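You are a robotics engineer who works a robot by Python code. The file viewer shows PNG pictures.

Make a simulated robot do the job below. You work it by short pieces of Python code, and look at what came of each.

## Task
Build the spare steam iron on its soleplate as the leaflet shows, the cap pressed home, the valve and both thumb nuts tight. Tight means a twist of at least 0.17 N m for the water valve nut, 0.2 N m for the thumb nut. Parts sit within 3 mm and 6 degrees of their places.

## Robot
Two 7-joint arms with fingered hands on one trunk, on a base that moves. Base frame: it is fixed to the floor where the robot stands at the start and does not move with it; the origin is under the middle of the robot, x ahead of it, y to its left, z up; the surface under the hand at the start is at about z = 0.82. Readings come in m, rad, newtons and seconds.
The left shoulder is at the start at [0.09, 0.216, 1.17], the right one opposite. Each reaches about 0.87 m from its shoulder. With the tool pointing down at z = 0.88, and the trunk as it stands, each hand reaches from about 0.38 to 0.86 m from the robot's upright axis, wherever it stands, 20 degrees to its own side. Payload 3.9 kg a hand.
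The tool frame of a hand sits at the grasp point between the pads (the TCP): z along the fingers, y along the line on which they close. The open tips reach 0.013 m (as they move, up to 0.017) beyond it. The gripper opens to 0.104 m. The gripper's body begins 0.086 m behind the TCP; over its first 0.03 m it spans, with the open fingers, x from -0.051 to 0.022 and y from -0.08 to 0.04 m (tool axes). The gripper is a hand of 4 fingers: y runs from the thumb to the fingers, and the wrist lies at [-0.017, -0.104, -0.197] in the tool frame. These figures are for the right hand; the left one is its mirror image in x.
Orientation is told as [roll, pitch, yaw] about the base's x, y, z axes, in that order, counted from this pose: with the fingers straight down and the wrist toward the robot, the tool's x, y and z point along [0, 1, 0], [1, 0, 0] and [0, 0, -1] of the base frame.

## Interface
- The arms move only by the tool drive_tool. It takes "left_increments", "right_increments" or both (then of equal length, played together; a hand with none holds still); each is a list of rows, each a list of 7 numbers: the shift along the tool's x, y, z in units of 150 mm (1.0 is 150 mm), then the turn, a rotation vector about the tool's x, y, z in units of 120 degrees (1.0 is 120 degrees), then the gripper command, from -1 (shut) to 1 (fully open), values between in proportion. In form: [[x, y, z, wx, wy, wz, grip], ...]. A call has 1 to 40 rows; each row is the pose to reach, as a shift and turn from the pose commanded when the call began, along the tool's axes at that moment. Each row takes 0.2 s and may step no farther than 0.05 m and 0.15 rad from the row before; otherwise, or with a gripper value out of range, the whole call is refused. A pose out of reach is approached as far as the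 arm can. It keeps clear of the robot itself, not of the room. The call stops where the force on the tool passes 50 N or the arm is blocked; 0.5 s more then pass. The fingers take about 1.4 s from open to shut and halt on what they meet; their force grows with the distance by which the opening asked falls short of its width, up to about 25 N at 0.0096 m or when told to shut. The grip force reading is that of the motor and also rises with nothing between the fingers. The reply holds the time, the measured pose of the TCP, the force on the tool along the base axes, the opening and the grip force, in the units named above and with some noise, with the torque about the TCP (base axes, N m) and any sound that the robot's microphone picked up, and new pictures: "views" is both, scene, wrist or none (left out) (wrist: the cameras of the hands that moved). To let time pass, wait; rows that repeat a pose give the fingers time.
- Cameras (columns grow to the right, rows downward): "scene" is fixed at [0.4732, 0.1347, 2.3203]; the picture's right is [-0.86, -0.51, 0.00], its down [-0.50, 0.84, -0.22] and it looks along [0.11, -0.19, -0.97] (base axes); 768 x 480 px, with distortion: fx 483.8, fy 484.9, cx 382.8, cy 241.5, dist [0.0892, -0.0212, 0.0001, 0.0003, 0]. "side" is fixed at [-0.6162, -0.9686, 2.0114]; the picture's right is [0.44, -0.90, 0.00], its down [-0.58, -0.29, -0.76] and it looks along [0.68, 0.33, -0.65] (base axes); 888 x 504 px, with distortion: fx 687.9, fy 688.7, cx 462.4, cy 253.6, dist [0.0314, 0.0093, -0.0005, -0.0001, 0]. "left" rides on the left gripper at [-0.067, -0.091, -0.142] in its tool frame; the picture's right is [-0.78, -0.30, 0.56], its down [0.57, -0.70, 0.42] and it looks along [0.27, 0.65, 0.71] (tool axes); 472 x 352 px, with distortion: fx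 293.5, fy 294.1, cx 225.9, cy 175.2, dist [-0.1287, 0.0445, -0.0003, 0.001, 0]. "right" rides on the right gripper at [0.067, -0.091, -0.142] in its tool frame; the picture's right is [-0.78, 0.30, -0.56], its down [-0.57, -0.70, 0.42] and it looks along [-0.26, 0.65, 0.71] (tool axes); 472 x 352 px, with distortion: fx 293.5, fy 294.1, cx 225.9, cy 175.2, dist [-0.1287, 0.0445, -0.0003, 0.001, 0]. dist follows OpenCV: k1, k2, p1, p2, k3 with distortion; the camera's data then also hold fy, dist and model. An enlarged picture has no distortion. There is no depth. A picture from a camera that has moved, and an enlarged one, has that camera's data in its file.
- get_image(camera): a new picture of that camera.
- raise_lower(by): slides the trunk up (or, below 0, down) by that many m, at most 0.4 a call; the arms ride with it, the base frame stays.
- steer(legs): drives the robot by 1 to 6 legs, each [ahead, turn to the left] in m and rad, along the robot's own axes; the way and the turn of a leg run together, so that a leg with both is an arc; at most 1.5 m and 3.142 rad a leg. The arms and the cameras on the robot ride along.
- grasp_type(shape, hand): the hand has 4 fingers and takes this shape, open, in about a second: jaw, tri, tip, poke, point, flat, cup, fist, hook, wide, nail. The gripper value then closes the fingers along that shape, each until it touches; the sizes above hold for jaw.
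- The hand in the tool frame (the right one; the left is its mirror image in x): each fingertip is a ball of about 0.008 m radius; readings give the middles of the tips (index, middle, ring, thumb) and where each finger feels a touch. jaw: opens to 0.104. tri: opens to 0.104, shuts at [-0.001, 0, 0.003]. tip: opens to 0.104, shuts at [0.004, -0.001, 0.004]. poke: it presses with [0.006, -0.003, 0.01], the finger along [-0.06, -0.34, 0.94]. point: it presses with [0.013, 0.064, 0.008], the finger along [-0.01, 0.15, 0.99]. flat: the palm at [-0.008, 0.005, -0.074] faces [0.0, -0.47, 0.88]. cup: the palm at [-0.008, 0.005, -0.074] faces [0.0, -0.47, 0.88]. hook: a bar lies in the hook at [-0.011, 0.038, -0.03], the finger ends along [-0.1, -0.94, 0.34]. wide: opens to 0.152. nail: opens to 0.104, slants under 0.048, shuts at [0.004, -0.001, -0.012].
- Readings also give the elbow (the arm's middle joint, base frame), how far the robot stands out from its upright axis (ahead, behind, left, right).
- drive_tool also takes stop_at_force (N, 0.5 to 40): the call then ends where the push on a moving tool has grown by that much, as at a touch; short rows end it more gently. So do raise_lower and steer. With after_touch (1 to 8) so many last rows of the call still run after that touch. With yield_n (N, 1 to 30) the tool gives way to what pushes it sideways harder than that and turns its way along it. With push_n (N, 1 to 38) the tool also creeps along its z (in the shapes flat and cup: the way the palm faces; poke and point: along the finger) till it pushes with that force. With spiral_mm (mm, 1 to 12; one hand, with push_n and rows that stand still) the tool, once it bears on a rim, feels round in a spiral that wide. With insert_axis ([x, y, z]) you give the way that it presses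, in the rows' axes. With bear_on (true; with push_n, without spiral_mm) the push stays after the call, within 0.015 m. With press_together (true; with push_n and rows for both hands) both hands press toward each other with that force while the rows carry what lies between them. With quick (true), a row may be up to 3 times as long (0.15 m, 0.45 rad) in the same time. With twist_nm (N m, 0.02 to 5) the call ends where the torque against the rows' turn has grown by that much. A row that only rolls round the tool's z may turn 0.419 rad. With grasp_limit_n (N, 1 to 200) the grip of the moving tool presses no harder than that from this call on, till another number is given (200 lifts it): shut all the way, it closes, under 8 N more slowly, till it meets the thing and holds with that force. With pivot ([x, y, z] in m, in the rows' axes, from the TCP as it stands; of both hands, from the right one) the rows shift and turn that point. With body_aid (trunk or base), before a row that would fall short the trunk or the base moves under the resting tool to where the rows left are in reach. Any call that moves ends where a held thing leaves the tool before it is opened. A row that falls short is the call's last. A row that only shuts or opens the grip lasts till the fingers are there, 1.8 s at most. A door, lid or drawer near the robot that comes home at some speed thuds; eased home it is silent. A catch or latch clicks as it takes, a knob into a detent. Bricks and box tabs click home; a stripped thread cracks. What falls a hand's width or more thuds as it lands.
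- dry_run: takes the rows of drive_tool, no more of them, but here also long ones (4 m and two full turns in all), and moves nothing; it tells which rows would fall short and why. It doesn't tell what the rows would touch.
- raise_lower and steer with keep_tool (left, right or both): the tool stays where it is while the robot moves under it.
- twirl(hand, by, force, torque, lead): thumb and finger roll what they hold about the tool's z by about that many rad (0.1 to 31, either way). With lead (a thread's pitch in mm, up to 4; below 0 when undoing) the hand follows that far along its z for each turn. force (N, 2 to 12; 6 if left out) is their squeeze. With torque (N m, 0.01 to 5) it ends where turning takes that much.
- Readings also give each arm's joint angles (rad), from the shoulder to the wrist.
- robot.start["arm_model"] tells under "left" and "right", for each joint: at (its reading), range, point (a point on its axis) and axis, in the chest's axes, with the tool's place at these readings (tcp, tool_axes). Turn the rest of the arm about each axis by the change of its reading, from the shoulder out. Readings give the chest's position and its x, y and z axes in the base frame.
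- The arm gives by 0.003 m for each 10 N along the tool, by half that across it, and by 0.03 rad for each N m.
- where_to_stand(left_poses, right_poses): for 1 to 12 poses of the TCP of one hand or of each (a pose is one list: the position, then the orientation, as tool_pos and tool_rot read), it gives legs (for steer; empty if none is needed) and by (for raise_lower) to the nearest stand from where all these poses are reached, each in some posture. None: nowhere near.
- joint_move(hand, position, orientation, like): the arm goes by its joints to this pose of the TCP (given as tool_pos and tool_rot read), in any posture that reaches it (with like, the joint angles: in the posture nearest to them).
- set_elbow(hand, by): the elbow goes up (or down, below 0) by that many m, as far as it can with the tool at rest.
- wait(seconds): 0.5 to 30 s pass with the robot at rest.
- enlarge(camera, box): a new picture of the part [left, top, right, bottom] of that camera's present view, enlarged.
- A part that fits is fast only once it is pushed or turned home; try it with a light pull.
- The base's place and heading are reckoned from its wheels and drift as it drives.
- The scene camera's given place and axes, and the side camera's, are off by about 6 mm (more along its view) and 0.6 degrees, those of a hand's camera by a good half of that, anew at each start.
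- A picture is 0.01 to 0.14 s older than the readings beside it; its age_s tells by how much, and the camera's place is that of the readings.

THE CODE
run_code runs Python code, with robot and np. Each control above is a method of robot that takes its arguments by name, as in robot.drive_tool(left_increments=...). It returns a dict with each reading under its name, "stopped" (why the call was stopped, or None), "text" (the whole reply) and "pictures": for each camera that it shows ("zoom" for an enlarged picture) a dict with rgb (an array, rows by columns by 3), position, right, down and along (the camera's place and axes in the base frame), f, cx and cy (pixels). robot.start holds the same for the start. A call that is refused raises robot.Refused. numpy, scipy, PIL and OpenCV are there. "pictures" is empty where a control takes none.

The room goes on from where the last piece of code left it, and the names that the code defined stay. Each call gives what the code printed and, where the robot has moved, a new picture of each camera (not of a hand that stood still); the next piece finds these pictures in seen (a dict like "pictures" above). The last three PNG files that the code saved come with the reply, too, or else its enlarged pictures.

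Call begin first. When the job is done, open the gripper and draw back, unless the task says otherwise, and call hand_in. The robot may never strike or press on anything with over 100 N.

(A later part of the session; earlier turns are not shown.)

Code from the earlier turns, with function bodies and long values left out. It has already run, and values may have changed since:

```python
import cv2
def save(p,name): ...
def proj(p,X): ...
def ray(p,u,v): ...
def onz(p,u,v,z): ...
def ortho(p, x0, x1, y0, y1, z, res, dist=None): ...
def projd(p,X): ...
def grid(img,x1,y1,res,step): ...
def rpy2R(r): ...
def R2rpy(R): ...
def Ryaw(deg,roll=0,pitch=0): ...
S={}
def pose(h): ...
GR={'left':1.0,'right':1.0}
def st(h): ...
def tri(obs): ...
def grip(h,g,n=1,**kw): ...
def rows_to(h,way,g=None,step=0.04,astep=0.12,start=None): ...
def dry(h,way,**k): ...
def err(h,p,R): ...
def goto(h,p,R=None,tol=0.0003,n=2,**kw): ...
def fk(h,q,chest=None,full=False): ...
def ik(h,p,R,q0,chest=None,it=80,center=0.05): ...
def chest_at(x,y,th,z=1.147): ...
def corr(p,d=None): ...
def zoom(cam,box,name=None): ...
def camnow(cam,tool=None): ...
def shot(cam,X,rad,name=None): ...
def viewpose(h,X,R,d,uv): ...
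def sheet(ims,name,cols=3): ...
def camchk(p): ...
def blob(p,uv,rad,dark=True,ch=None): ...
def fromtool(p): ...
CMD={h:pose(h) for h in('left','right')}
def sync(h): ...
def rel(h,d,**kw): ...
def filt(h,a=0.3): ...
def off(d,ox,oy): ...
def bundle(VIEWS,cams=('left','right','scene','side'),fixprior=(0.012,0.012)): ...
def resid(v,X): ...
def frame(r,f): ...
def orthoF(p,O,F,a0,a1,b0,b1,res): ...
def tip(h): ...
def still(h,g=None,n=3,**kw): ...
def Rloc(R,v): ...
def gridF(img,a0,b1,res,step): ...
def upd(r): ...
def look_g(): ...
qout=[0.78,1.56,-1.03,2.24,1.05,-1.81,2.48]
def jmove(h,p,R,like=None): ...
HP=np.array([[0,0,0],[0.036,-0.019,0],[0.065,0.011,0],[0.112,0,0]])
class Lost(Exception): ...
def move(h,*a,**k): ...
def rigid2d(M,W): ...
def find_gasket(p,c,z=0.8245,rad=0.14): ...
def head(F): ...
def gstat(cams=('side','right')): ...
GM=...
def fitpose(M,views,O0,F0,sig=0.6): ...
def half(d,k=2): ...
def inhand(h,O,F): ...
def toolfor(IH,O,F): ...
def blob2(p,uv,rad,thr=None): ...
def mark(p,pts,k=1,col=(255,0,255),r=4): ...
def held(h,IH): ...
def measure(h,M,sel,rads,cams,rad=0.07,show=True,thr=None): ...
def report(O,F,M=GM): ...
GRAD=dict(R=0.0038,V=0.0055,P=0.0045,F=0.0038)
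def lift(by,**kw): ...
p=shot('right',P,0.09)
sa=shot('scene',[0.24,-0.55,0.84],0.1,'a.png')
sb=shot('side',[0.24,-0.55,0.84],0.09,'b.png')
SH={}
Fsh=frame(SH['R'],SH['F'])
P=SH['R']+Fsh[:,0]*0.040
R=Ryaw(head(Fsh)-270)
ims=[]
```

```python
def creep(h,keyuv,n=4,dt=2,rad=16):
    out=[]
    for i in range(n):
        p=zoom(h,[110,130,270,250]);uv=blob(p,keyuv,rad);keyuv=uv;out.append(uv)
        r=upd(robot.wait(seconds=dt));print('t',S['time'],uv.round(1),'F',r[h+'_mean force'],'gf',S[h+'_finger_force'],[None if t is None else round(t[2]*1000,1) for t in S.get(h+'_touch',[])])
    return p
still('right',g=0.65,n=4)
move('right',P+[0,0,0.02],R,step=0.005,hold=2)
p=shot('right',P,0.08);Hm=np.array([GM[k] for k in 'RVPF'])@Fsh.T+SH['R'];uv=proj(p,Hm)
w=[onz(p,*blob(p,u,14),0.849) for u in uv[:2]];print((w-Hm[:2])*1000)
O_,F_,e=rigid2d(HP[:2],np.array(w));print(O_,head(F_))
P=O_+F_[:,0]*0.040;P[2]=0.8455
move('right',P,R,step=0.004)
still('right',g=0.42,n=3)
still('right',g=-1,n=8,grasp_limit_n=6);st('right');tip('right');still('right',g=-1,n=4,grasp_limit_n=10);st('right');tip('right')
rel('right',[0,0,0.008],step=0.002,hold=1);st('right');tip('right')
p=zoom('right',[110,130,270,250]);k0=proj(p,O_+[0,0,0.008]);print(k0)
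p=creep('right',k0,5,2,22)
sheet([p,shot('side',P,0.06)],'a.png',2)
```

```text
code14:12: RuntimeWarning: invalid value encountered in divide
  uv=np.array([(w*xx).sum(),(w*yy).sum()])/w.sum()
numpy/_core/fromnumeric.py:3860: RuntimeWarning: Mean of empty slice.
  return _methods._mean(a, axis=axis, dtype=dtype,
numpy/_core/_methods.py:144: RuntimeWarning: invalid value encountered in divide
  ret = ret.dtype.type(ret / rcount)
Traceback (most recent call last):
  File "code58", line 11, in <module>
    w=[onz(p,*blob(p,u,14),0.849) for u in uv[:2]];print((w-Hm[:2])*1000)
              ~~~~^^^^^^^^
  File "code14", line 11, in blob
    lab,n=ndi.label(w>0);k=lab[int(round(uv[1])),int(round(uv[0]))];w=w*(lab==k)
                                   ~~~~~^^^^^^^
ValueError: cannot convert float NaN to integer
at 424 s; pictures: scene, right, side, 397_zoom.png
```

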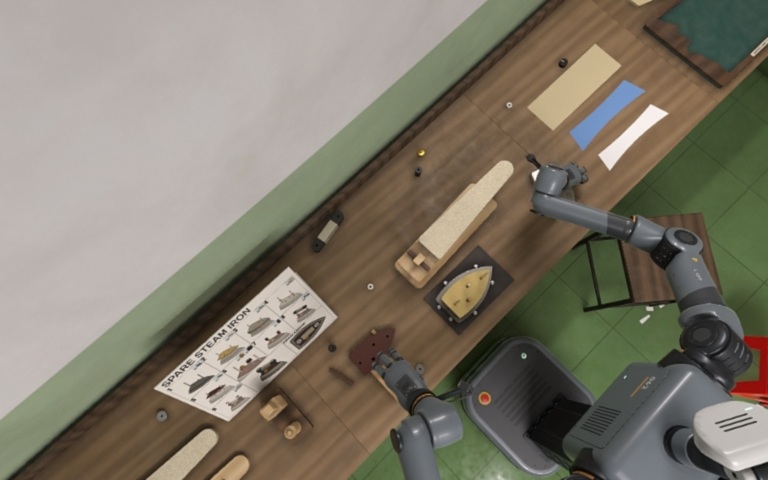

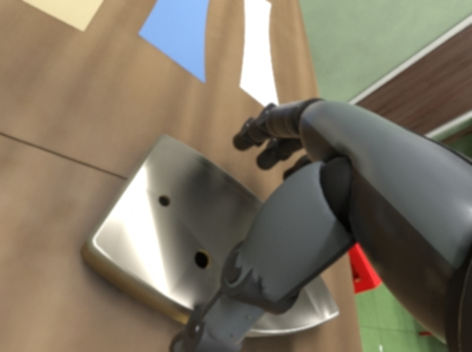

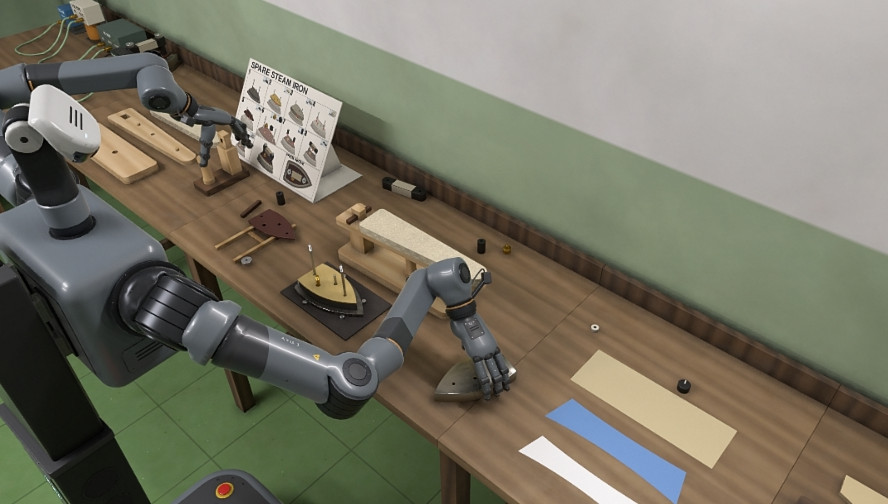

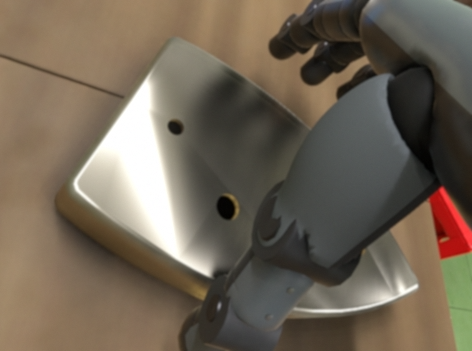

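```python
w=[onz(p,*u,0.849) for u in [(175.5,127),(228,207)]];print((w-Hm[:2])*1000)
O_,F_,e=rigid2d(HP[:2],np.array(w));print(O_,head(F_))
R=Ryaw(head(F_)-270)
P=O_+F_[:,0]*0.040;P[2]=0.8455
move('right',P,R,step=0.004)
still('right',g=0.42,n=3)
still('right',g=-1,n=8,grasp_limit_n=6);st('right');tip('right');still('right',g=-1,n=4,grasp_limit_n=10);st('right');tip('right')
rel('right',[0,0,0.008],step=0.002,hold=1);st('right');tip('right')
def darkest(p,uv,rad):
    g=cv2.GaussianBlur(p['rgb'].astype(np.float32).mean(2),(0,0),rad/4);yy,xx=np.mgrid[:g.shape[0],:g.shape[1]]
    g[np.hypot(xx-uv[0],yy-uv[1])>rad*1.6]=999;v,u=np.unravel_index(g.argmin(),g.shape);return np.array([u,v],float)
p=zoom('right',[110,130,270,250]);k0=darkest(p,proj(p,O_+[0,0,0.008]),16);print(k0)
p=creep('right',k0,5,2,20)
sheet([p,shot('side',P,0.06)],'a.png',2)
```

```text
[[2.4466 6.1378 0.0041]
 [1.8974 5.9444 0.0041]]
[ 0.3032 -0.6054  0.849 ] 148.00422407000102
right pos [ 0.2701 -0.5815  0.846 ] rpy [   0.      0.06 -122.04] F [-0.2, 1.7, 2.1] T [0.13, -0.08, -0.01] w 0.0943 gf 5.8 stop None
 tips [[0.0123, 0.0541, 0.0037], [-0.0112, 0.0522, 0.0038], [-0.0342, 0.0491, -0.0006], [-0.0003, -0.0609, 0.0006]] touch [[0.0121, 0.0458, -0.0034], [-0.0096, 0.0455, 0.0037], [-0.0318, 0.0432, 0.0003], [0.0008, -0.0526, -0.0019]]
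right pos [ 0.2697 -0.5818  0.8458] rpy [   0.      0.17 -122.04] F [0.0, 2.1, 1.3] T [0.22, -0.13, 0.03] w 0.0951 gf 9.8 stop None
 tips [[0.012, 0.0531, 0.0037], [-0.0105, 0.0513, 0.0037], [-0.0344, 0.0475, 0.0003], [-0.0003, -0.0609, 0.0006]] touch [[0.0114, 0.0461, -0.0023], [-0.0104, 0.0447, 0.0034], [-0.0319, 0.0421, -0.0003], [0.0006, -0.053, -0.0023]]
right pos [ 0.2692 -0.5857  0.8538] rpy [  -0.11    0.11 -122.1 ] F [0.4, 0.4, 3.4] T [0.15, -0.12, -0.01] w 0.0984 gf 10.1 stop None
 tips [[0.0117, 0.0528, 0.0046], [-0.0105, 0.0513, 0.0037], [-0.0344, 0.0482, 0.0015], [0.0006, -0.0587, 0.0019]] touch [[0.0123, 0.0455, -0.0019], [-0.011, 0.0452, 0.0051], [-0.0325, 0.0408, 0.0012], [-0.0004, -0.0543, 0.0069]]
[174. 187.]
t 433.0 [164.8 193.5] F [-0.87, -0.91, 2.75] gf 5.2 [-1.7, 4.8, 1.0, 6.1]
t 435.0 [162.4 195.2] F [-0.65, -0.62, 2.53] gf 5.0 [-1.0, 5.6, 0.4, 6.0]
t 437.0 [162.3 195.2] F [-0.5, -0.86, 2.86] gf 5.0 [2.2, 5.6, 2.1, 6.2]
t 439.0 [157.7 201.5] F [-0.47, -0.44, 2.47] gf 5.2 [3.5, 3.9, 4.2, 5.4]
t 441.0 [155.2 199.2] F [-0.68, -0.35, 2.45] gf 4.8 [3.5, 4.2, 4.1, 5.3]
at 441 s; pictures: scene, right, side, a.png
```

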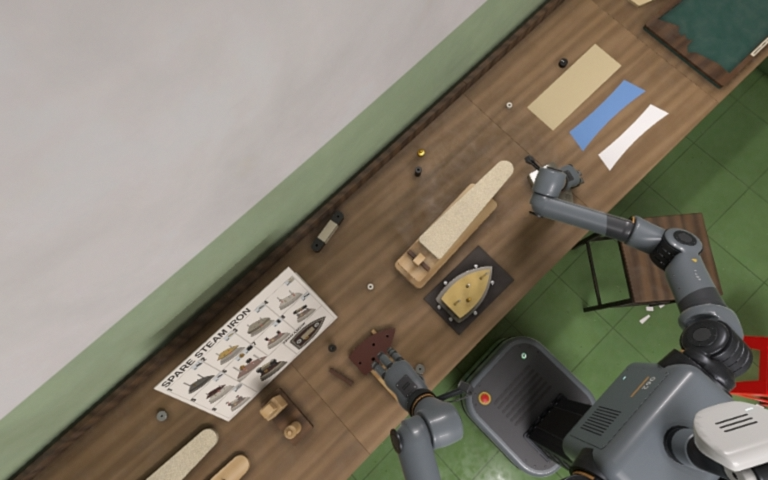

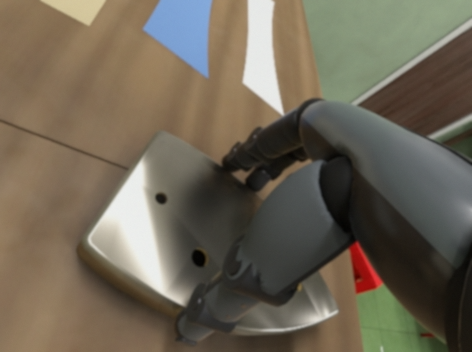

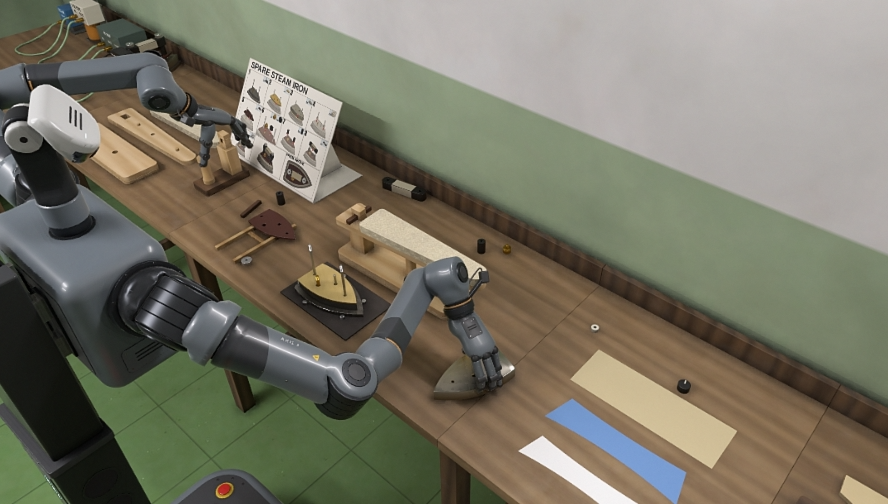

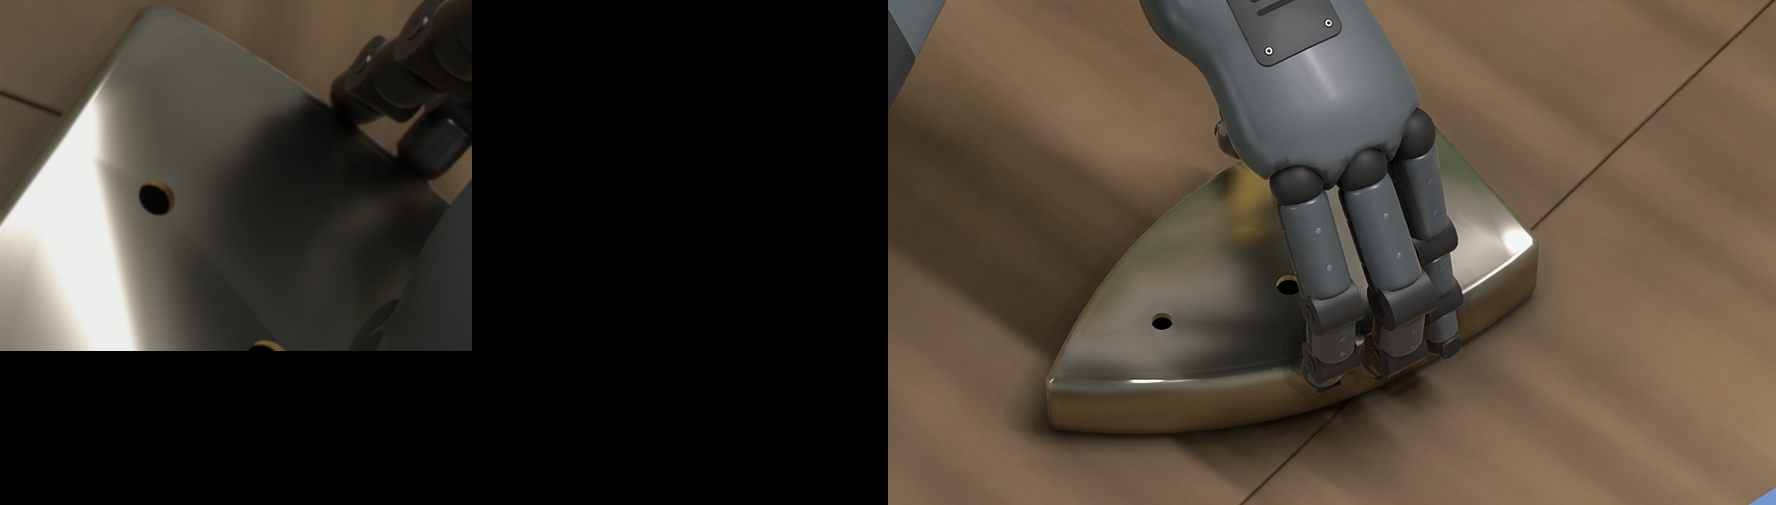

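```python
rel('right',[0,0,-0.005],step=0.002)
still('right',g=0.65,n=4,grasp_limit_n=200)
move('right',P+[0,0,0.02],R,step=0.005,hold=2);filt('right')
def shell_pose(p,O0,F0,keys='RV',z=0.849,sr=12):
    M=np.array([GM[k] for k in keys]);Hm=M@F0.T+O0;w=[];uvs=[]
    for k,hm in zip(keys,Hm):
        r=GRAD[k]*p['f']/((hm-p['position'])@p['along'])
        g=p['rgb'].astype(np.float32).mean(2);dog=cv2.GaussianBlur(g,(0,0),r*0.5)/(cv2.GaussianBlur(g,(0,0),r*1.3)+5)
        yy,xx=np.mgrid[:g.shape[0],:g.shape[1]];u0=proj(p,hm);dog[np.hypot(xx-u0[0],yy-u0[1])>sr*r/GRAD[k]/1000]=9
        v,u=np.unravel_index(dog.argmin(),g.shape);uvs.append((u,v));w.append(onz(p,u,v,z))
    O,F,e=rigid2d(M,np.array(w));return O,F,e,uvs
p=shot('right',P,0.08);O_,F_,e,uvs=shell_pose(p,O_,F_);print(O_,head(F_),e)
ps=shot('side',P,0.07);o2=shell_pose(ps,O_,F_,'F');
sheet([mark(p,uvs),mark(ps,proj(ps,HP@F_.T+O_))],'a.png',2)
```

```text
[ 0.3096 -0.6026  0.849 ] 147.44979399232855 [0.0001 0.0001]
at 446 s; pictures: scene, right, side, a.png
```

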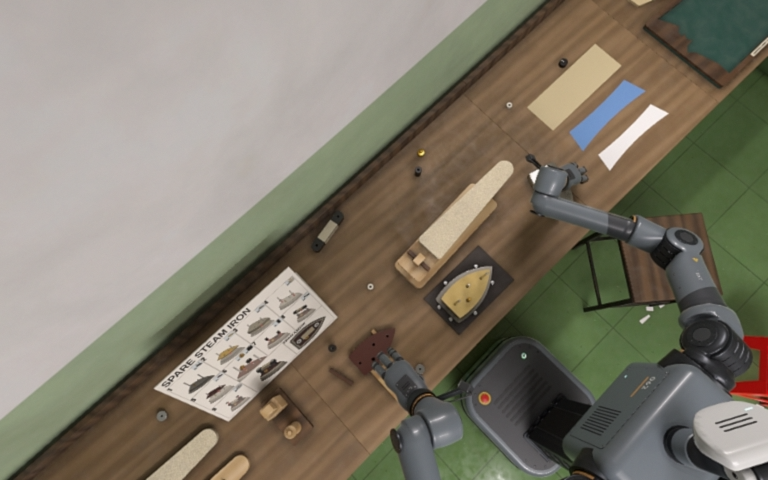

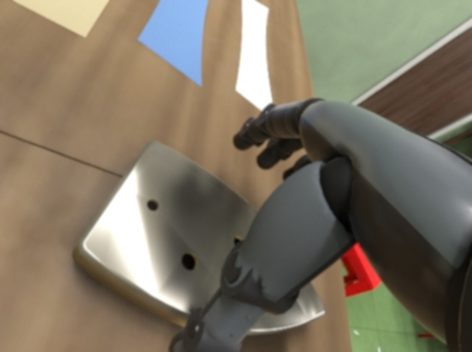

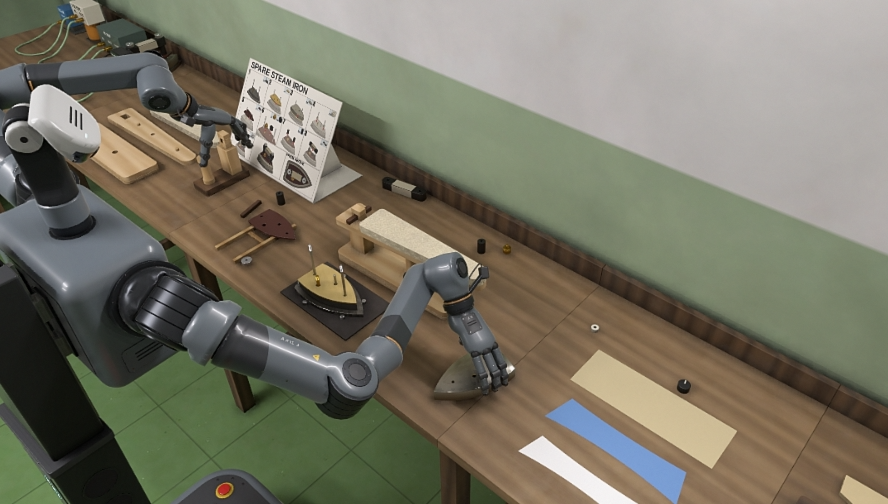

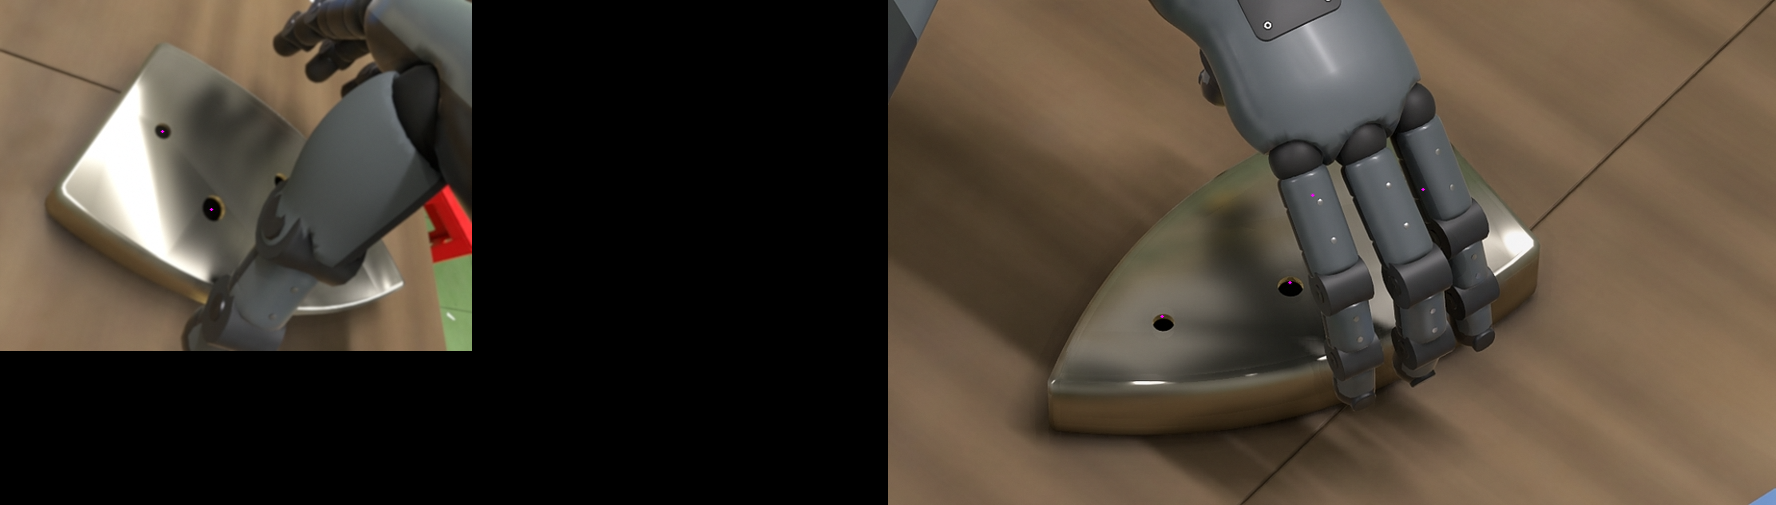

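```python
R=Ryaw(head(F_)-270)
P=O_+F_[:,0]*0.038-R[:,1]*0.005;P[2]=0.8355
move('right',P+[0,0,0.02],R,step=0.005)
move('right',P,R,step=0.004)
still('right',g=-1,n=8,grasp_limit_n=6);st('right');tip('right');still('right',g=-1,n=3,grasp_limit_n=12);st('right');tip('right')
p0=zoom('right',[110,130,270,250]);k0=darkest(p0,proj(p0,O_),16);print(k0)
rel('right',[0,0,0.012],step=0.004,hold=1);st('right');tip('right')
p=creep('right',k0,5,1.5,20)
sheet([p0,p],'a.png',2)
```

```text
right pos [ 0.2789 -0.5795  0.8362] rpy [  -0.06   -0.11 -122.56] F [-0.4, -1.8, 2.7] T [-0.06, -0.02, 0.03] w 0.0965 gf 6.3 stop None
 tips [[0.0128, 0.0621, 0.0009], [-0.0116, 0.0567, 0.0031], [-0.0337, 0.0546, 0.0009], [0.0004, -0.0587, 0.0017]] touch [[0.0129, 0.0513, -0.0124], [-0.0109, 0.0507, 0.0041], [-0.0341, 0.0482, 0.0007], [0.0017, -0.0494, -0.0125]]
right pos [ 0.2805 -0.5791  0.836 ] rpy [   0.06    0.11 -122.44] F [-0.8, -0.6, 3.9] T [0.03, -0.1, 0.02] w 0.104 gf 11.5 stop None
 tips [[0.0126, 0.0606, 0.001], [-0.0116, 0.0567, 0.0031], [-0.0347, 0.0561, 0.001], [0.0004, -0.0587, 0.0017]] touch [[0.0128, 0.0525, -0.0125], [-0.011, 0.0515, 0.0031], [-0.0341, 0.0493, 0.0016], [0.0021, -0.0475, -0.012]]
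[232. 164.]
right pos [ 0.281  -0.5788  0.8467] rpy [   0.      0.06 -122.44] F [0.0, 0.6, -0.3] T [0.01, -0.09, 0.03] w 0.0971 gf 12.0 stop None
 tips [[0.0122, 0.0586, 0.002], [-0.0115, 0.0567, 0.0043], [-0.0335, 0.0542, 0.0013], [-0.0003, -0.0555, 0.0026]] touch [[0.0136, 0.0509, -0.0082], [-0.0111, 0.0509, 0.004], [-0.0331, 0.0484, 0.0013], [0.0009, -0.0493, -0.0017]]
t 454.9 [229.9 154.8] F [0.16, 0.26, -0.36] gf 11.7 [-7.9, 4.8, 1.3, -2.4]
t 456.4 [222.9 145.8] F [-0.1, -0.36, 0.36] gf 11.7 [-8.3, 5.0, 0.9, -2.1]
t 457.9 [213.9 141.7] F [-0.39, -0.33, 0.86] gf 11.9 [-8.2, 4.4, 2.0, -2.1]
t 459.4 [204.6 140.2] F [-0.06, -0.4, 0.91] gf 12.2 [-7.9, 4.8, 1.3, -2.1]
t 460.9 [192.4 139.3] F [-0.3, 0.03, 0.72] gf 12.3 [-6.7, 4.9, 1.3, -1.6]
at 461 s; pictures: scene, right, side, a.png
```

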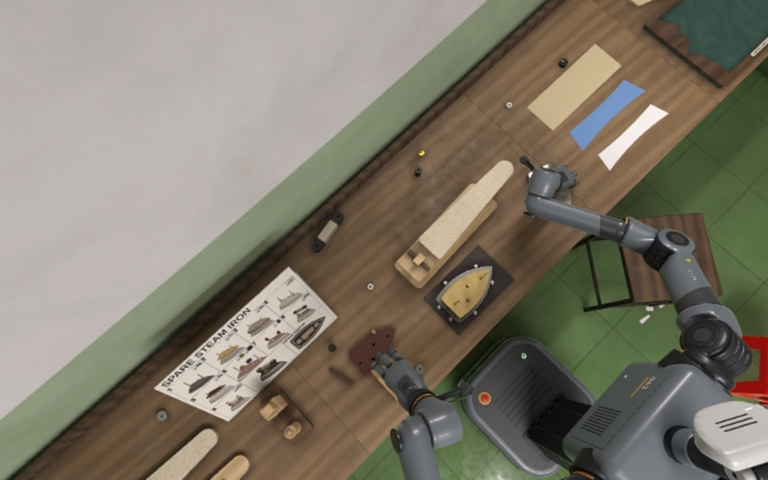

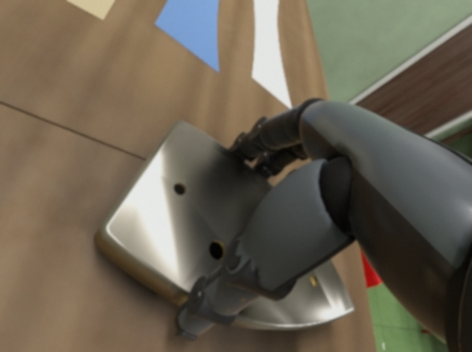

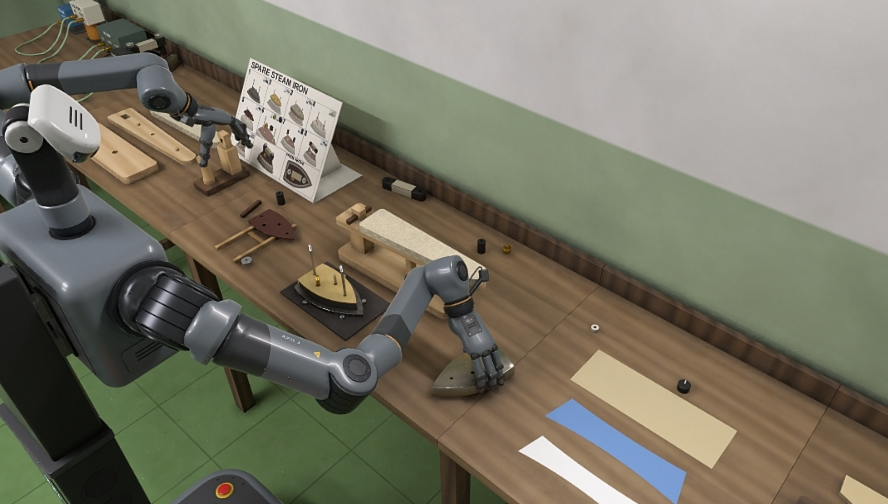

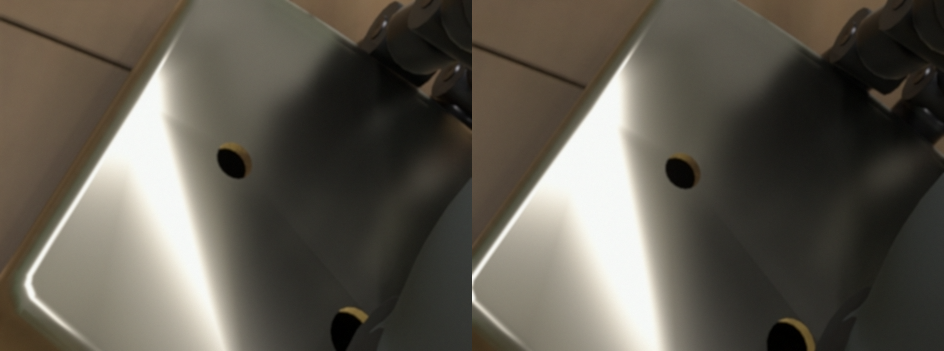

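```python
def regrip(bias,tilt=0,z=0.8365,a=0.036,gopen=0.85,f1=5,f2=10):
    global O_,F_,P,R
    still('right',g=gopen,n=4,grasp_limit_n=200)
    move('right',[*CMD['right'][0][:2],0.858],step=0.005,hold=2);filt('right')
    p=shot('right',CMD['right'][0],0.08);O_,F_,e,uvs=shell_pose(p,O_,F_);print(O_,head(F_),e)
    R=Rloc(Ryaw(head(F_)-270 if head(F_)>90 else head(F_)+90),[np.radians(-tilt),0,0])
    P=O_+F_[:,0]*a-F_[:,1]*bias;P[2]=z
    move('right',[P[0],P[1],0.858],R,step=0.005)
    move('right',P,R,step=0.004)
    still('right',g=-1,n=8,grasp_limit_n=f1);st('right');tip('right');still('right',g=-1,n=3,grasp_limit_n=f2);st('right');tip('right')
def watch(n=4,dt=1.5):
    for i in range(n):
        r=upd(robot.wait(seconds=dt));print('t',S['time'],'F',r['right_mean force'],'gf',S['right_finger_force'],[None if t is None else (round(t[1]*1000,1),round(t[2]*1000,1)) for t in S.get('right_touch',[])])
rel('right',[0,0,-0.008],step=0.003)
regrip(0.011)
p0=zoom('right',[70,110,370,335])
rel('right',[0,0,0.014],step=0.004,hold=1);st('right');tip('right')
p1=zoom('right',[70,110,370,335]);watch()
sheet([p0,p1,zoom('right',[70,110,370,335])],'a.png',3)
```

```text
[ 0.3116 -0.5987  0.849 ] 144.8546938432015 [0.0001 0.0001]
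right pos [ 0.2884 -0.5681  0.8348] rpy [  -0.11    0.11 -124.85] F [0.5, 0.2, 1.0] T [0.01, -0.04, 0.02] w 0.0936 gf 4.6 stop None
 tips [[0.0116, 0.0602, 0.0016], [-0.012, 0.0548, 0.0044], [-0.0333, 0.0534, -0.0001], [0.0007, -0.0593, 0.0007]] touch [[0.0117, 0.0475, -0.0131], [-0.0115, 0.0483, 0.0041], [-0.0343, 0.047, -0.0007], [0.0008, -0.0515, -0.0121]]
right pos [ 0.2886 -0.5699  0.8368] rpy [   0.11    0.23 -124.96] F [-0.9, -1.5, 3.4] T [0.16, -0.15, 0.05] w 0.0985 gf 10.3 stop None
 tips [[0.0127, 0.0568, 0.0029], [-0.0107, 0.0528, 0.0038], [-0.0336, 0.0517, 0.0002], [-0.0013, -0.0623, 0.0002]] touch [[0.0115, 0.0467, -0.0109], [-0.0109, 0.0478, 0.0038], [-0.0339, 0.0457, -0.0003], [0.001, -0.0514, -0.0108]]
right pos [ 0.2881 -0.5689  0.8497] rpy [  -0.11    0.34 -124.85] F [0.3, 1.7, 2.5] T [0.2, -0.12, 0.03] w 0.0931 gf 10.5 stop None
 tips [[0.0118, 0.0538, 0.0043], [-0.0114, 0.0522, 0.0037], [-0.0337, 0.0497, 0.0008], [0.0001, -0.0595, 0.0012]] touch [[0.0123, 0.045, -0.0104], [-0.0109, 0.0467, 0.0049], [-0.0323, 0.0431, 0.0008], [0.0017, -0.0545, 0.0025]]
t 476.8 F [-0.38, 0.43, 2.19] gf 10.5 [(45.6, -11.5), (47.3, 5.5), (43.0, 1.9), (-54.0, 3.3)]
t 478.3 F [-0.41, -0.12, 2.22] gf 9.7 [(44.8, -10.6), (46.8, 4.8), (42.7, 0.6), (-54.2, 3.0)]
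t 479.8 F [-0.38, -0.04, 1.94] gf 10.3 [(44.9, -11.3), (47.4, 5.9), (42.7, 1.2), (-53.4, 3.2)]
t 481.3 F [-0.3, -0.16, 1.86] gf 10.4 [(44.8, -9.6), (47.8, 4.3), (43.1, 1.5), (-53.9, 3.4)]
at 481 s; pictures: scene, right, side, a.png
```

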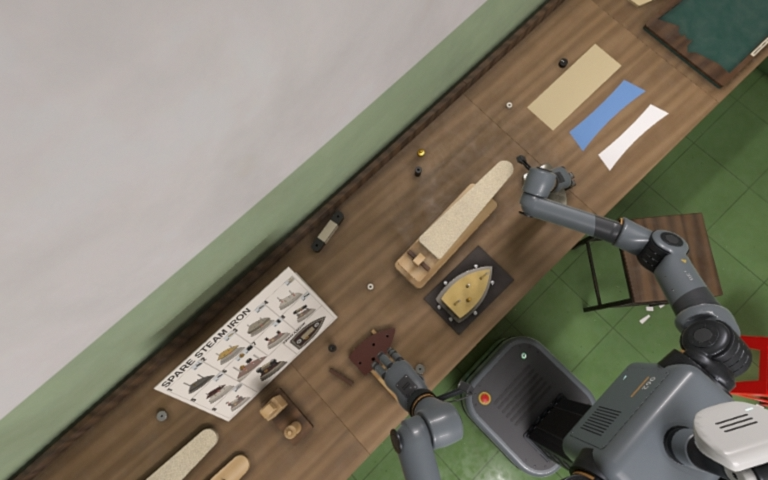

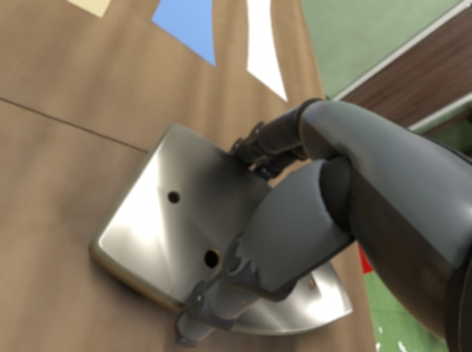

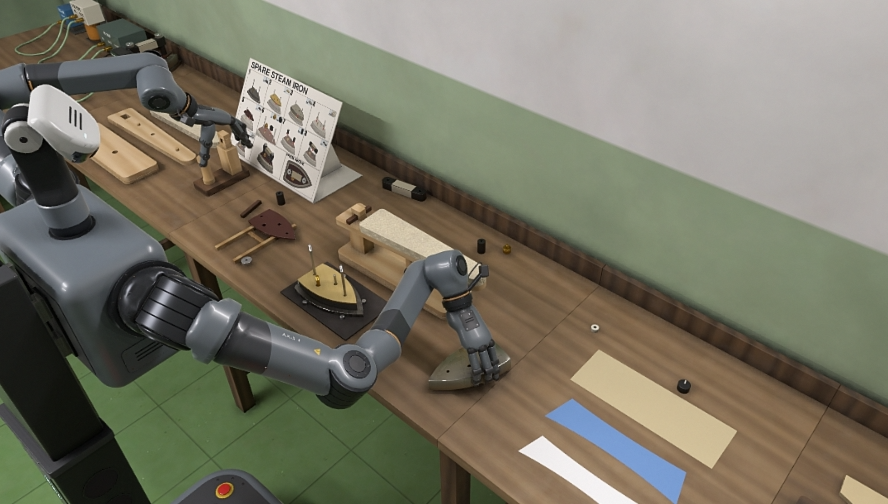

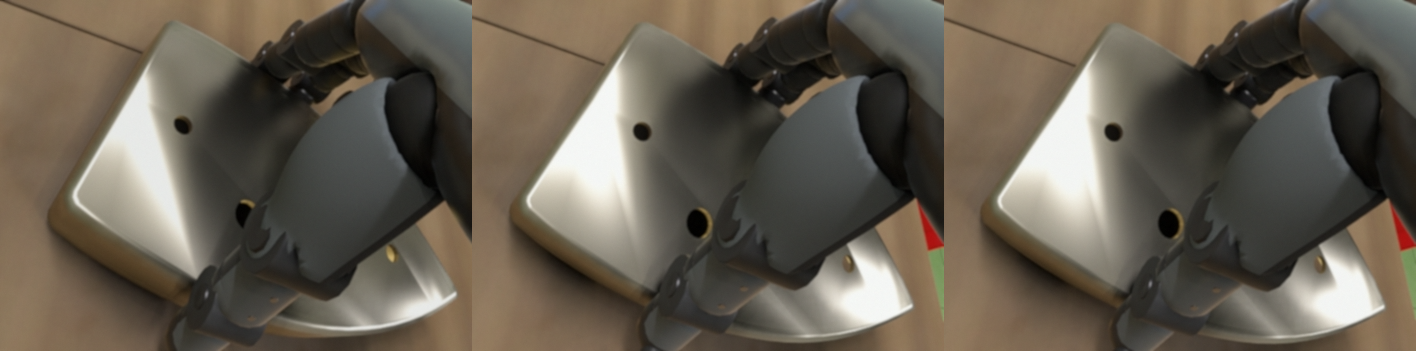

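```python
rel('right',[0,0,-0.010],step=0.003)
still('right',g=0.8,n=4,grasp_limit_n=200)
rel('right',[0,0,0.06],step=0.01)
move('right',[0.22,-0.58,1.0],Ryaw(-60),check=True)
cs=camnow('side');Pv=np.array([0.22,-0.62,1.0]);vx=Pv-cs['position'];vx/=np.linalg.norm(vx)
best=[]
for sgn in(1,-1):
  for ang in range(-90,91,30):
    x=sgn*vx;z=np.array([0,0,-1.0]);z-=x*(z@x);z/=np.linalg.norm(z);Rv=np.array([x,np.cross(z,x),z]).T;Rv=Rloc(Rv,[np.radians(ang),0,0])
    q,e,m=ik('right',Pv,Rv,S['right_joint angles']);print(sgn,ang,round(e,3),round(m,2),np.degrees(R2rpy(Rv)).round(),fk('right',q,full=True)[2][[3,5]].round(2).tolist())
```

```text
1 -90 0.0 0.77 [-90. -42.  22.] [[-0.22, -0.49, 1.13], [0.06, -0.47, 0.94]]
1 -60 0.0 0.64 [-66. -35. -16.] [[-0.21, -0.43, 1.03], [0.13, -0.42, 1.02]]
1 -30 0.0 0.25 [-52. -19. -45.] [[-0.12, -0.47, 1.06], [0.22, -0.42, 1.09]]
1 0 0.0 0.12 [-48.   0. -68.] [[-0.03, -0.51, 1.24], [0.31, -0.47, 1.14]]
1 30 0.0 0.06 [-52.  19. -91.] [[0.04, -0.48, 1.25], [0.37, -0.57, 1.16]]
1 60 0.056 0.0 [ -66.   35. -120.] [[0.12, -0.4, 1.19], [0.36, -0.65, 1.16]]
1 90 0.18 0.0 [ -90.   42. -158.] [[0.11, -0.42, 1.21], [0.31, -0.71, 1.17]]
-1 -90 0.218 0.0 [ 90. -42.  22.] [[-0.02, -0.47, 1.09], [0.1, -0.76, 0.93]]
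-1 -60 0.286 0.0 [ 66. -35.  60.] [[0.01, -0.48, 1.15], [0.16, -0.78, 1.04]]
-1 -30 0.233 0.0 [ 52. -19.  89.] [[0.11, -0.42, 1.22], [0.31, -0.7, 1.16]]
-1 0 0.133 0.0 [ 48.   0. 112.] [[0.08, -0.44, 1.21], [0.38, -0.63, 1.16]]
-1 30 0.145 0.0 [ 52.  19. 135.] [[0.14, -0.3, 1.12], [0.38, -0.54, 1.14]]
-1 60 0.088 0.0 [ 66.  35. 164.] [[0.08, -0.21, 1.03], [0.32, -0.45, 1.11]]
-1 90 0.098 0.0 [  90.   42. -158.] [[-0.01, -0.17, 0.97], [0.23, -0.4, 1.06]]
at 491 s; pictures: scene, right, side
```

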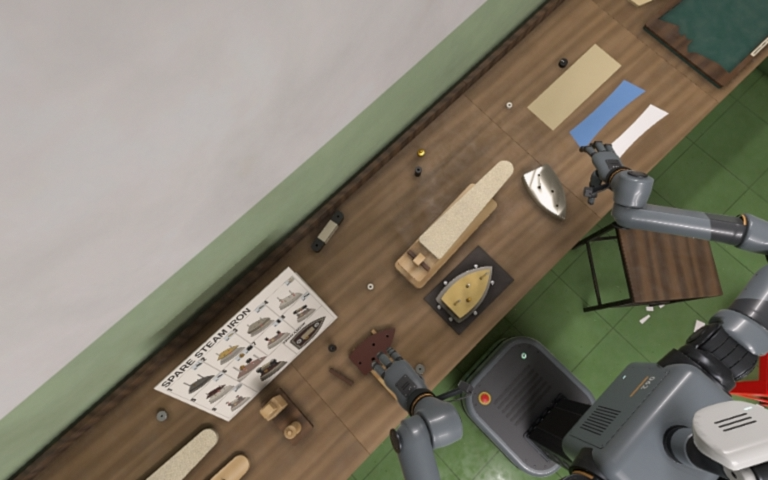

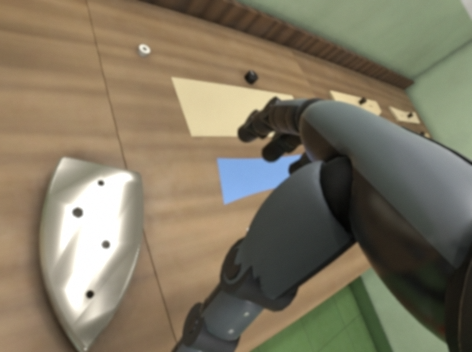

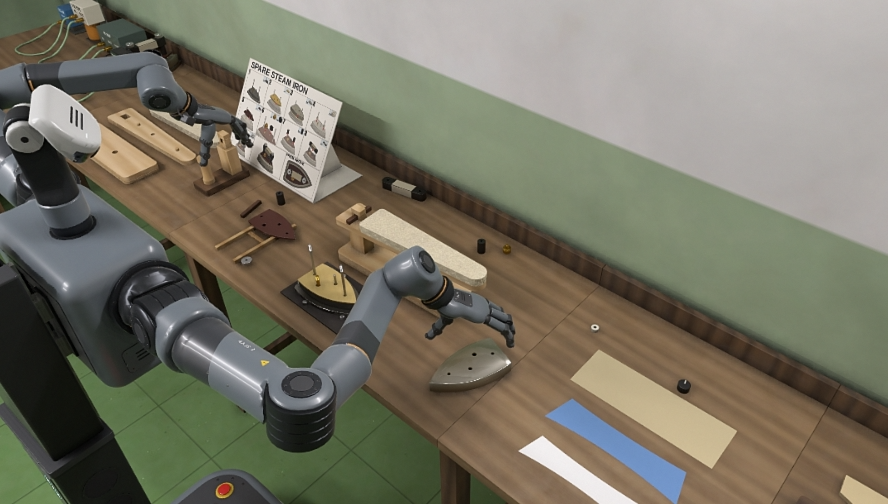

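```python
x=vx;z=np.array([0,0,-1.0]);z-=x*(z@x);z/=np.linalg.norm(z);Rv=Rloc(np.array([x,np.cross(z,x),z]).T,[np.radians(-30),0,0])
Pv2=Pv+[0,0,0.03]
move('right',Pv2,Rv,hold=2,check=True);filt('right')
def prof():
    p0,R=CMD['right'];p=shot('side',p0-R[:,2]*0.04,0.085)
    F=np.array([R[:,1],-R[:,2],R[:,0]]).T
    im=gridF(orthoF(p,p0,F,-0.09,0.09,-0.025,0.11,0.0004),-0.09,0.11,0.0004,0.02)
    cv2.putText(im,'%s %.3f'%(S['right_shape'],S['right_grip_width']),(200,30),0,0.6,(255,255,255),2);return im
ims=[]
for g in(0.4,0.28,0.15): still('right',g=g,n=4);ims.append(prof())
upd(robot.grasp_type(shape='tip',hand='right'))
for g in(0.85,-0.2,-0.5,-0.7): still('right',g=g,n=5);ims.append(prof());print(S['right_fingertips'])
upd(robot.grasp_type(shape='nail',hand='right'))
for g in(-0.4,-0.65): still('right',g=g,n=8);ims.append(prof());print(S['right_fingertips'])
sheet(ims,'a.png',3)
```

```text
[[0.0114, 0.0548, 0.0042], [-0.0111, -0.0046, -0.0461], [-0.0305, -0.0071, -0.0536], [0.0004, -0.0565, 0.0014]]
[[0.009, 0.0285, 0.0032], [-0.0111, -0.0046, -0.0461], [-0.0305, -0.0071, -0.0536], [0.0, -0.0303, 0.0034]]
[[0.0093, 0.02, 0.0044], [-0.0109, -0.0031, -0.0457], [-0.0305, -0.0071, -0.0536], [0.0001, -0.0213, 0.0027]]
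[[0.0072, 0.0145, 0.0037], [-0.0109, -0.0031, -0.0457], [-0.0305, -0.0071, -0.0536], [-0.0004, -0.0152, 0.0018]]
[[0.0085, 0.0216, -0.0118], [-0.0105, -0.0042, -0.0452], [-0.0307, -0.0071, -0.0534], [0.0005, -0.0241, -0.0129]]
[[0.0093, 0.0156, -0.012], [-0.0105, -0.0042, -0.0452], [-0.0301, -0.0073, -0.0532], [0.0002, -0.0181, -0.0127]]
at 512 s; pictures: scene, right, side, a.png
```

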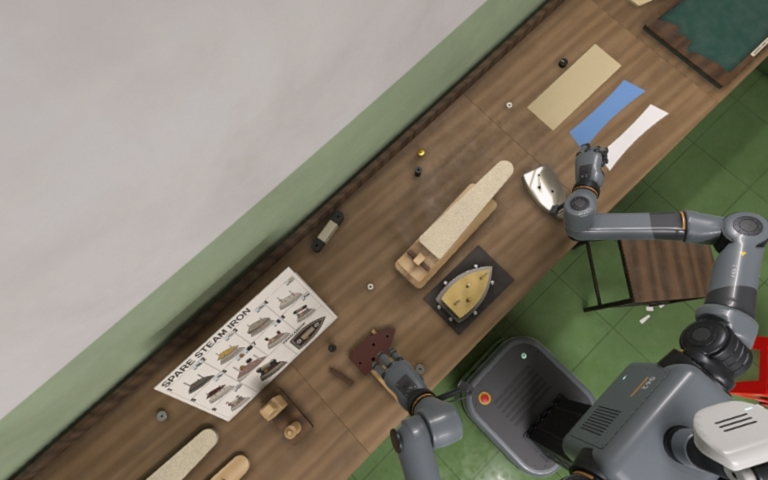

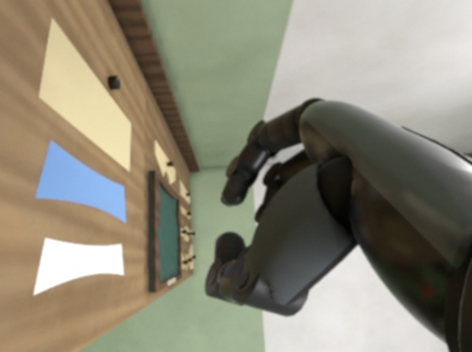

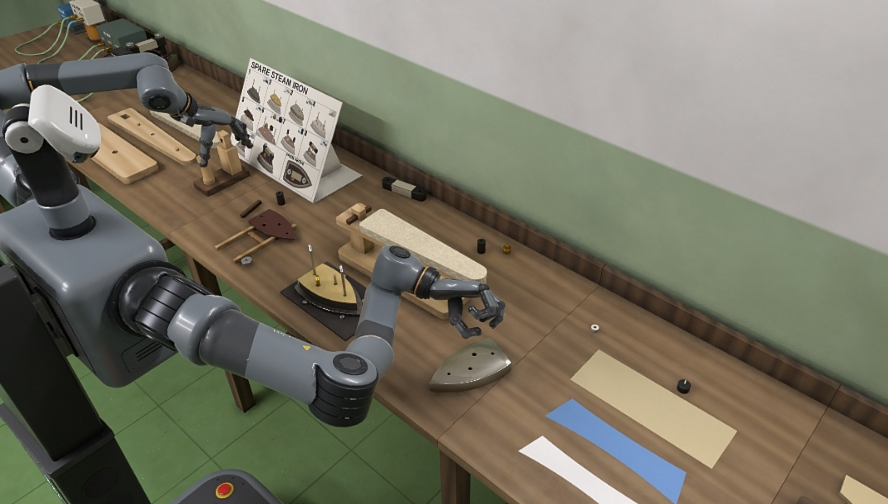

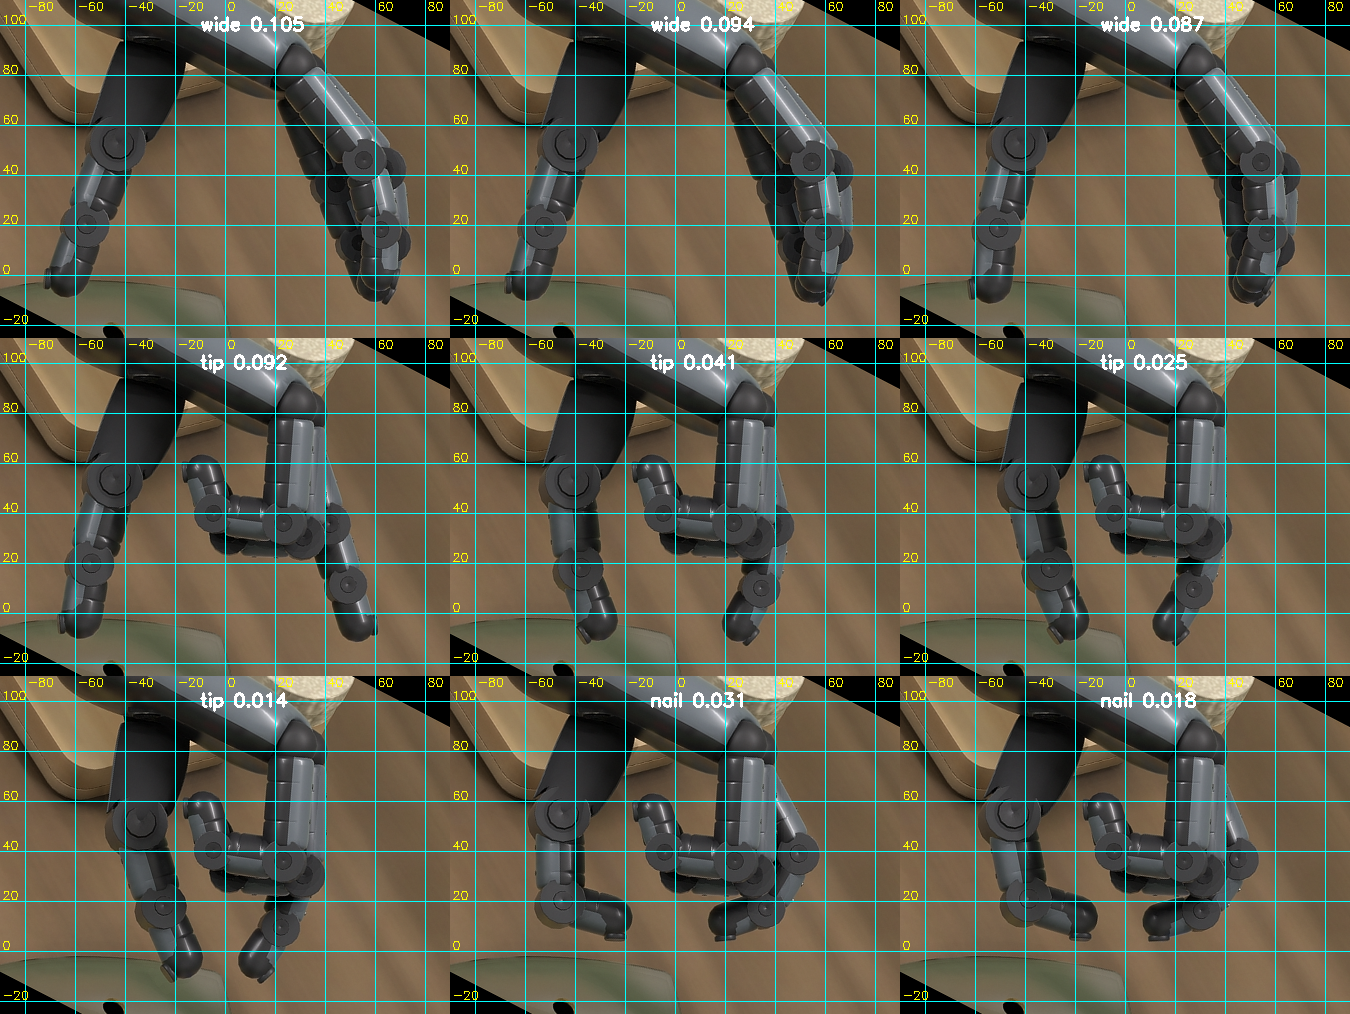

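```python
upd(robot.grasp_type(shape='wide',hand='right'));GR['right']=0.85
move('right',[0.26,-0.56,1.0],Ryaw(-80),check=True)
R=Ryaw(-124);P=np.array([0.288,-0.568,0.87])
move('right',P,R,hold=2,check=True);filt('right')
p=shot('right',P,0.08);O_,F_,e,uvs=shell_pose(p,O_,F_,sr=18);print(O_,head(F_),e);save(mark(p,uvs),'b.png')
regrip(0.009,z=0.840,a=0.028,f1=14,f2=14)
rel('right',[0,0,0.012],step=0.004,hold=1);st('right');tip('right')
watch(3)
```

```text
[ 0.3218 -0.5881  0.849 ] 145.62024883560647 [0. 0.]
[ 0.3217 -0.5883  0.849 ] 144.8179238049868 [0.0001 0.0001]
right pos [ 0.3046 -0.5635  0.8421] rpy [   0.06    0.11 -125.08] F [-0.4, -0.9, 2.1] T [0.15, -0.06, 0.06] w 0.0902 gf 13.8 stop None
 tips [[0.0118, 0.0529, 0.0038], [-0.0106, 0.0553, 0.0034], [-0.0344, 0.0557, 0.0002], [-0.0003, -0.0581, 0.0016]] touch [[0.0114, 0.0481, -0.0058], [-0.0105, 0.0493, 0.0037], [-0.0345, 0.0485, -0.0005], [0.0009, -0.0506, -0.0057]]
right pos [ 0.3045 -0.5635  0.8422] rpy [   0.06    0.11 -125.08] F [0.8, 0.3, 3.2] T [0.14, -0.05, 0.05] w 0.09 gf 14.3 stop None
 tips [[0.0118, 0.0529, 0.0038], [-0.0106, 0.0553, 0.0034], [-0.0342, 0.0544, 0.0012], [-0.0003, -0.0581, 0.0016]] touch [[0.0106, 0.0481, -0.0061], [-0.0111, 0.0491, 0.004], [-0.0341, 0.0482, 0.0006], [0.0, -0.0512, -0.0066]]
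off by [ 0.5964 -0.3384  7.7   ]
right pos [ 0.3046 -0.5651  0.8597] rpy [   0.34    0.46 -125.42] F [-0.5, -1.3, 10.5] T [0.46, -0.31, -0.03] w 0.0853 gf 13.4 stop None
 tips [[0.0117, 0.0431, 0.0049], [-0.0116, 0.0455, 0.0038], [-0.0339, 0.0518, 0.0018], [-0.0024, -0.0496, 0.0044]] touch [[0.0105, 0.0387, 0.0044], [-0.0112, 0.0397, 0.0054], None, [-0.0024, -0.0484, 0.0099]]
t 529.2 F [-1.51, -2.55, 10.32] gf 13.7 [(39.3, 5.2), (39.5, 4.7), None, (-47.0, 9.8)]
t 530.7 F [-1.72, -2.64, 10.33] gf 13.6 [(39.0, 5.4), (40.0, 5.9), None, (-47.4, 10.1)]
t 532.2 F [-1.72, -2.43, 10.21] gf 14.5 [(40.4, 4.6), (40.0, 5.8), None, (-47.3, 10.4)]
at 532 s; pictures: scene, right, side, b.png
```

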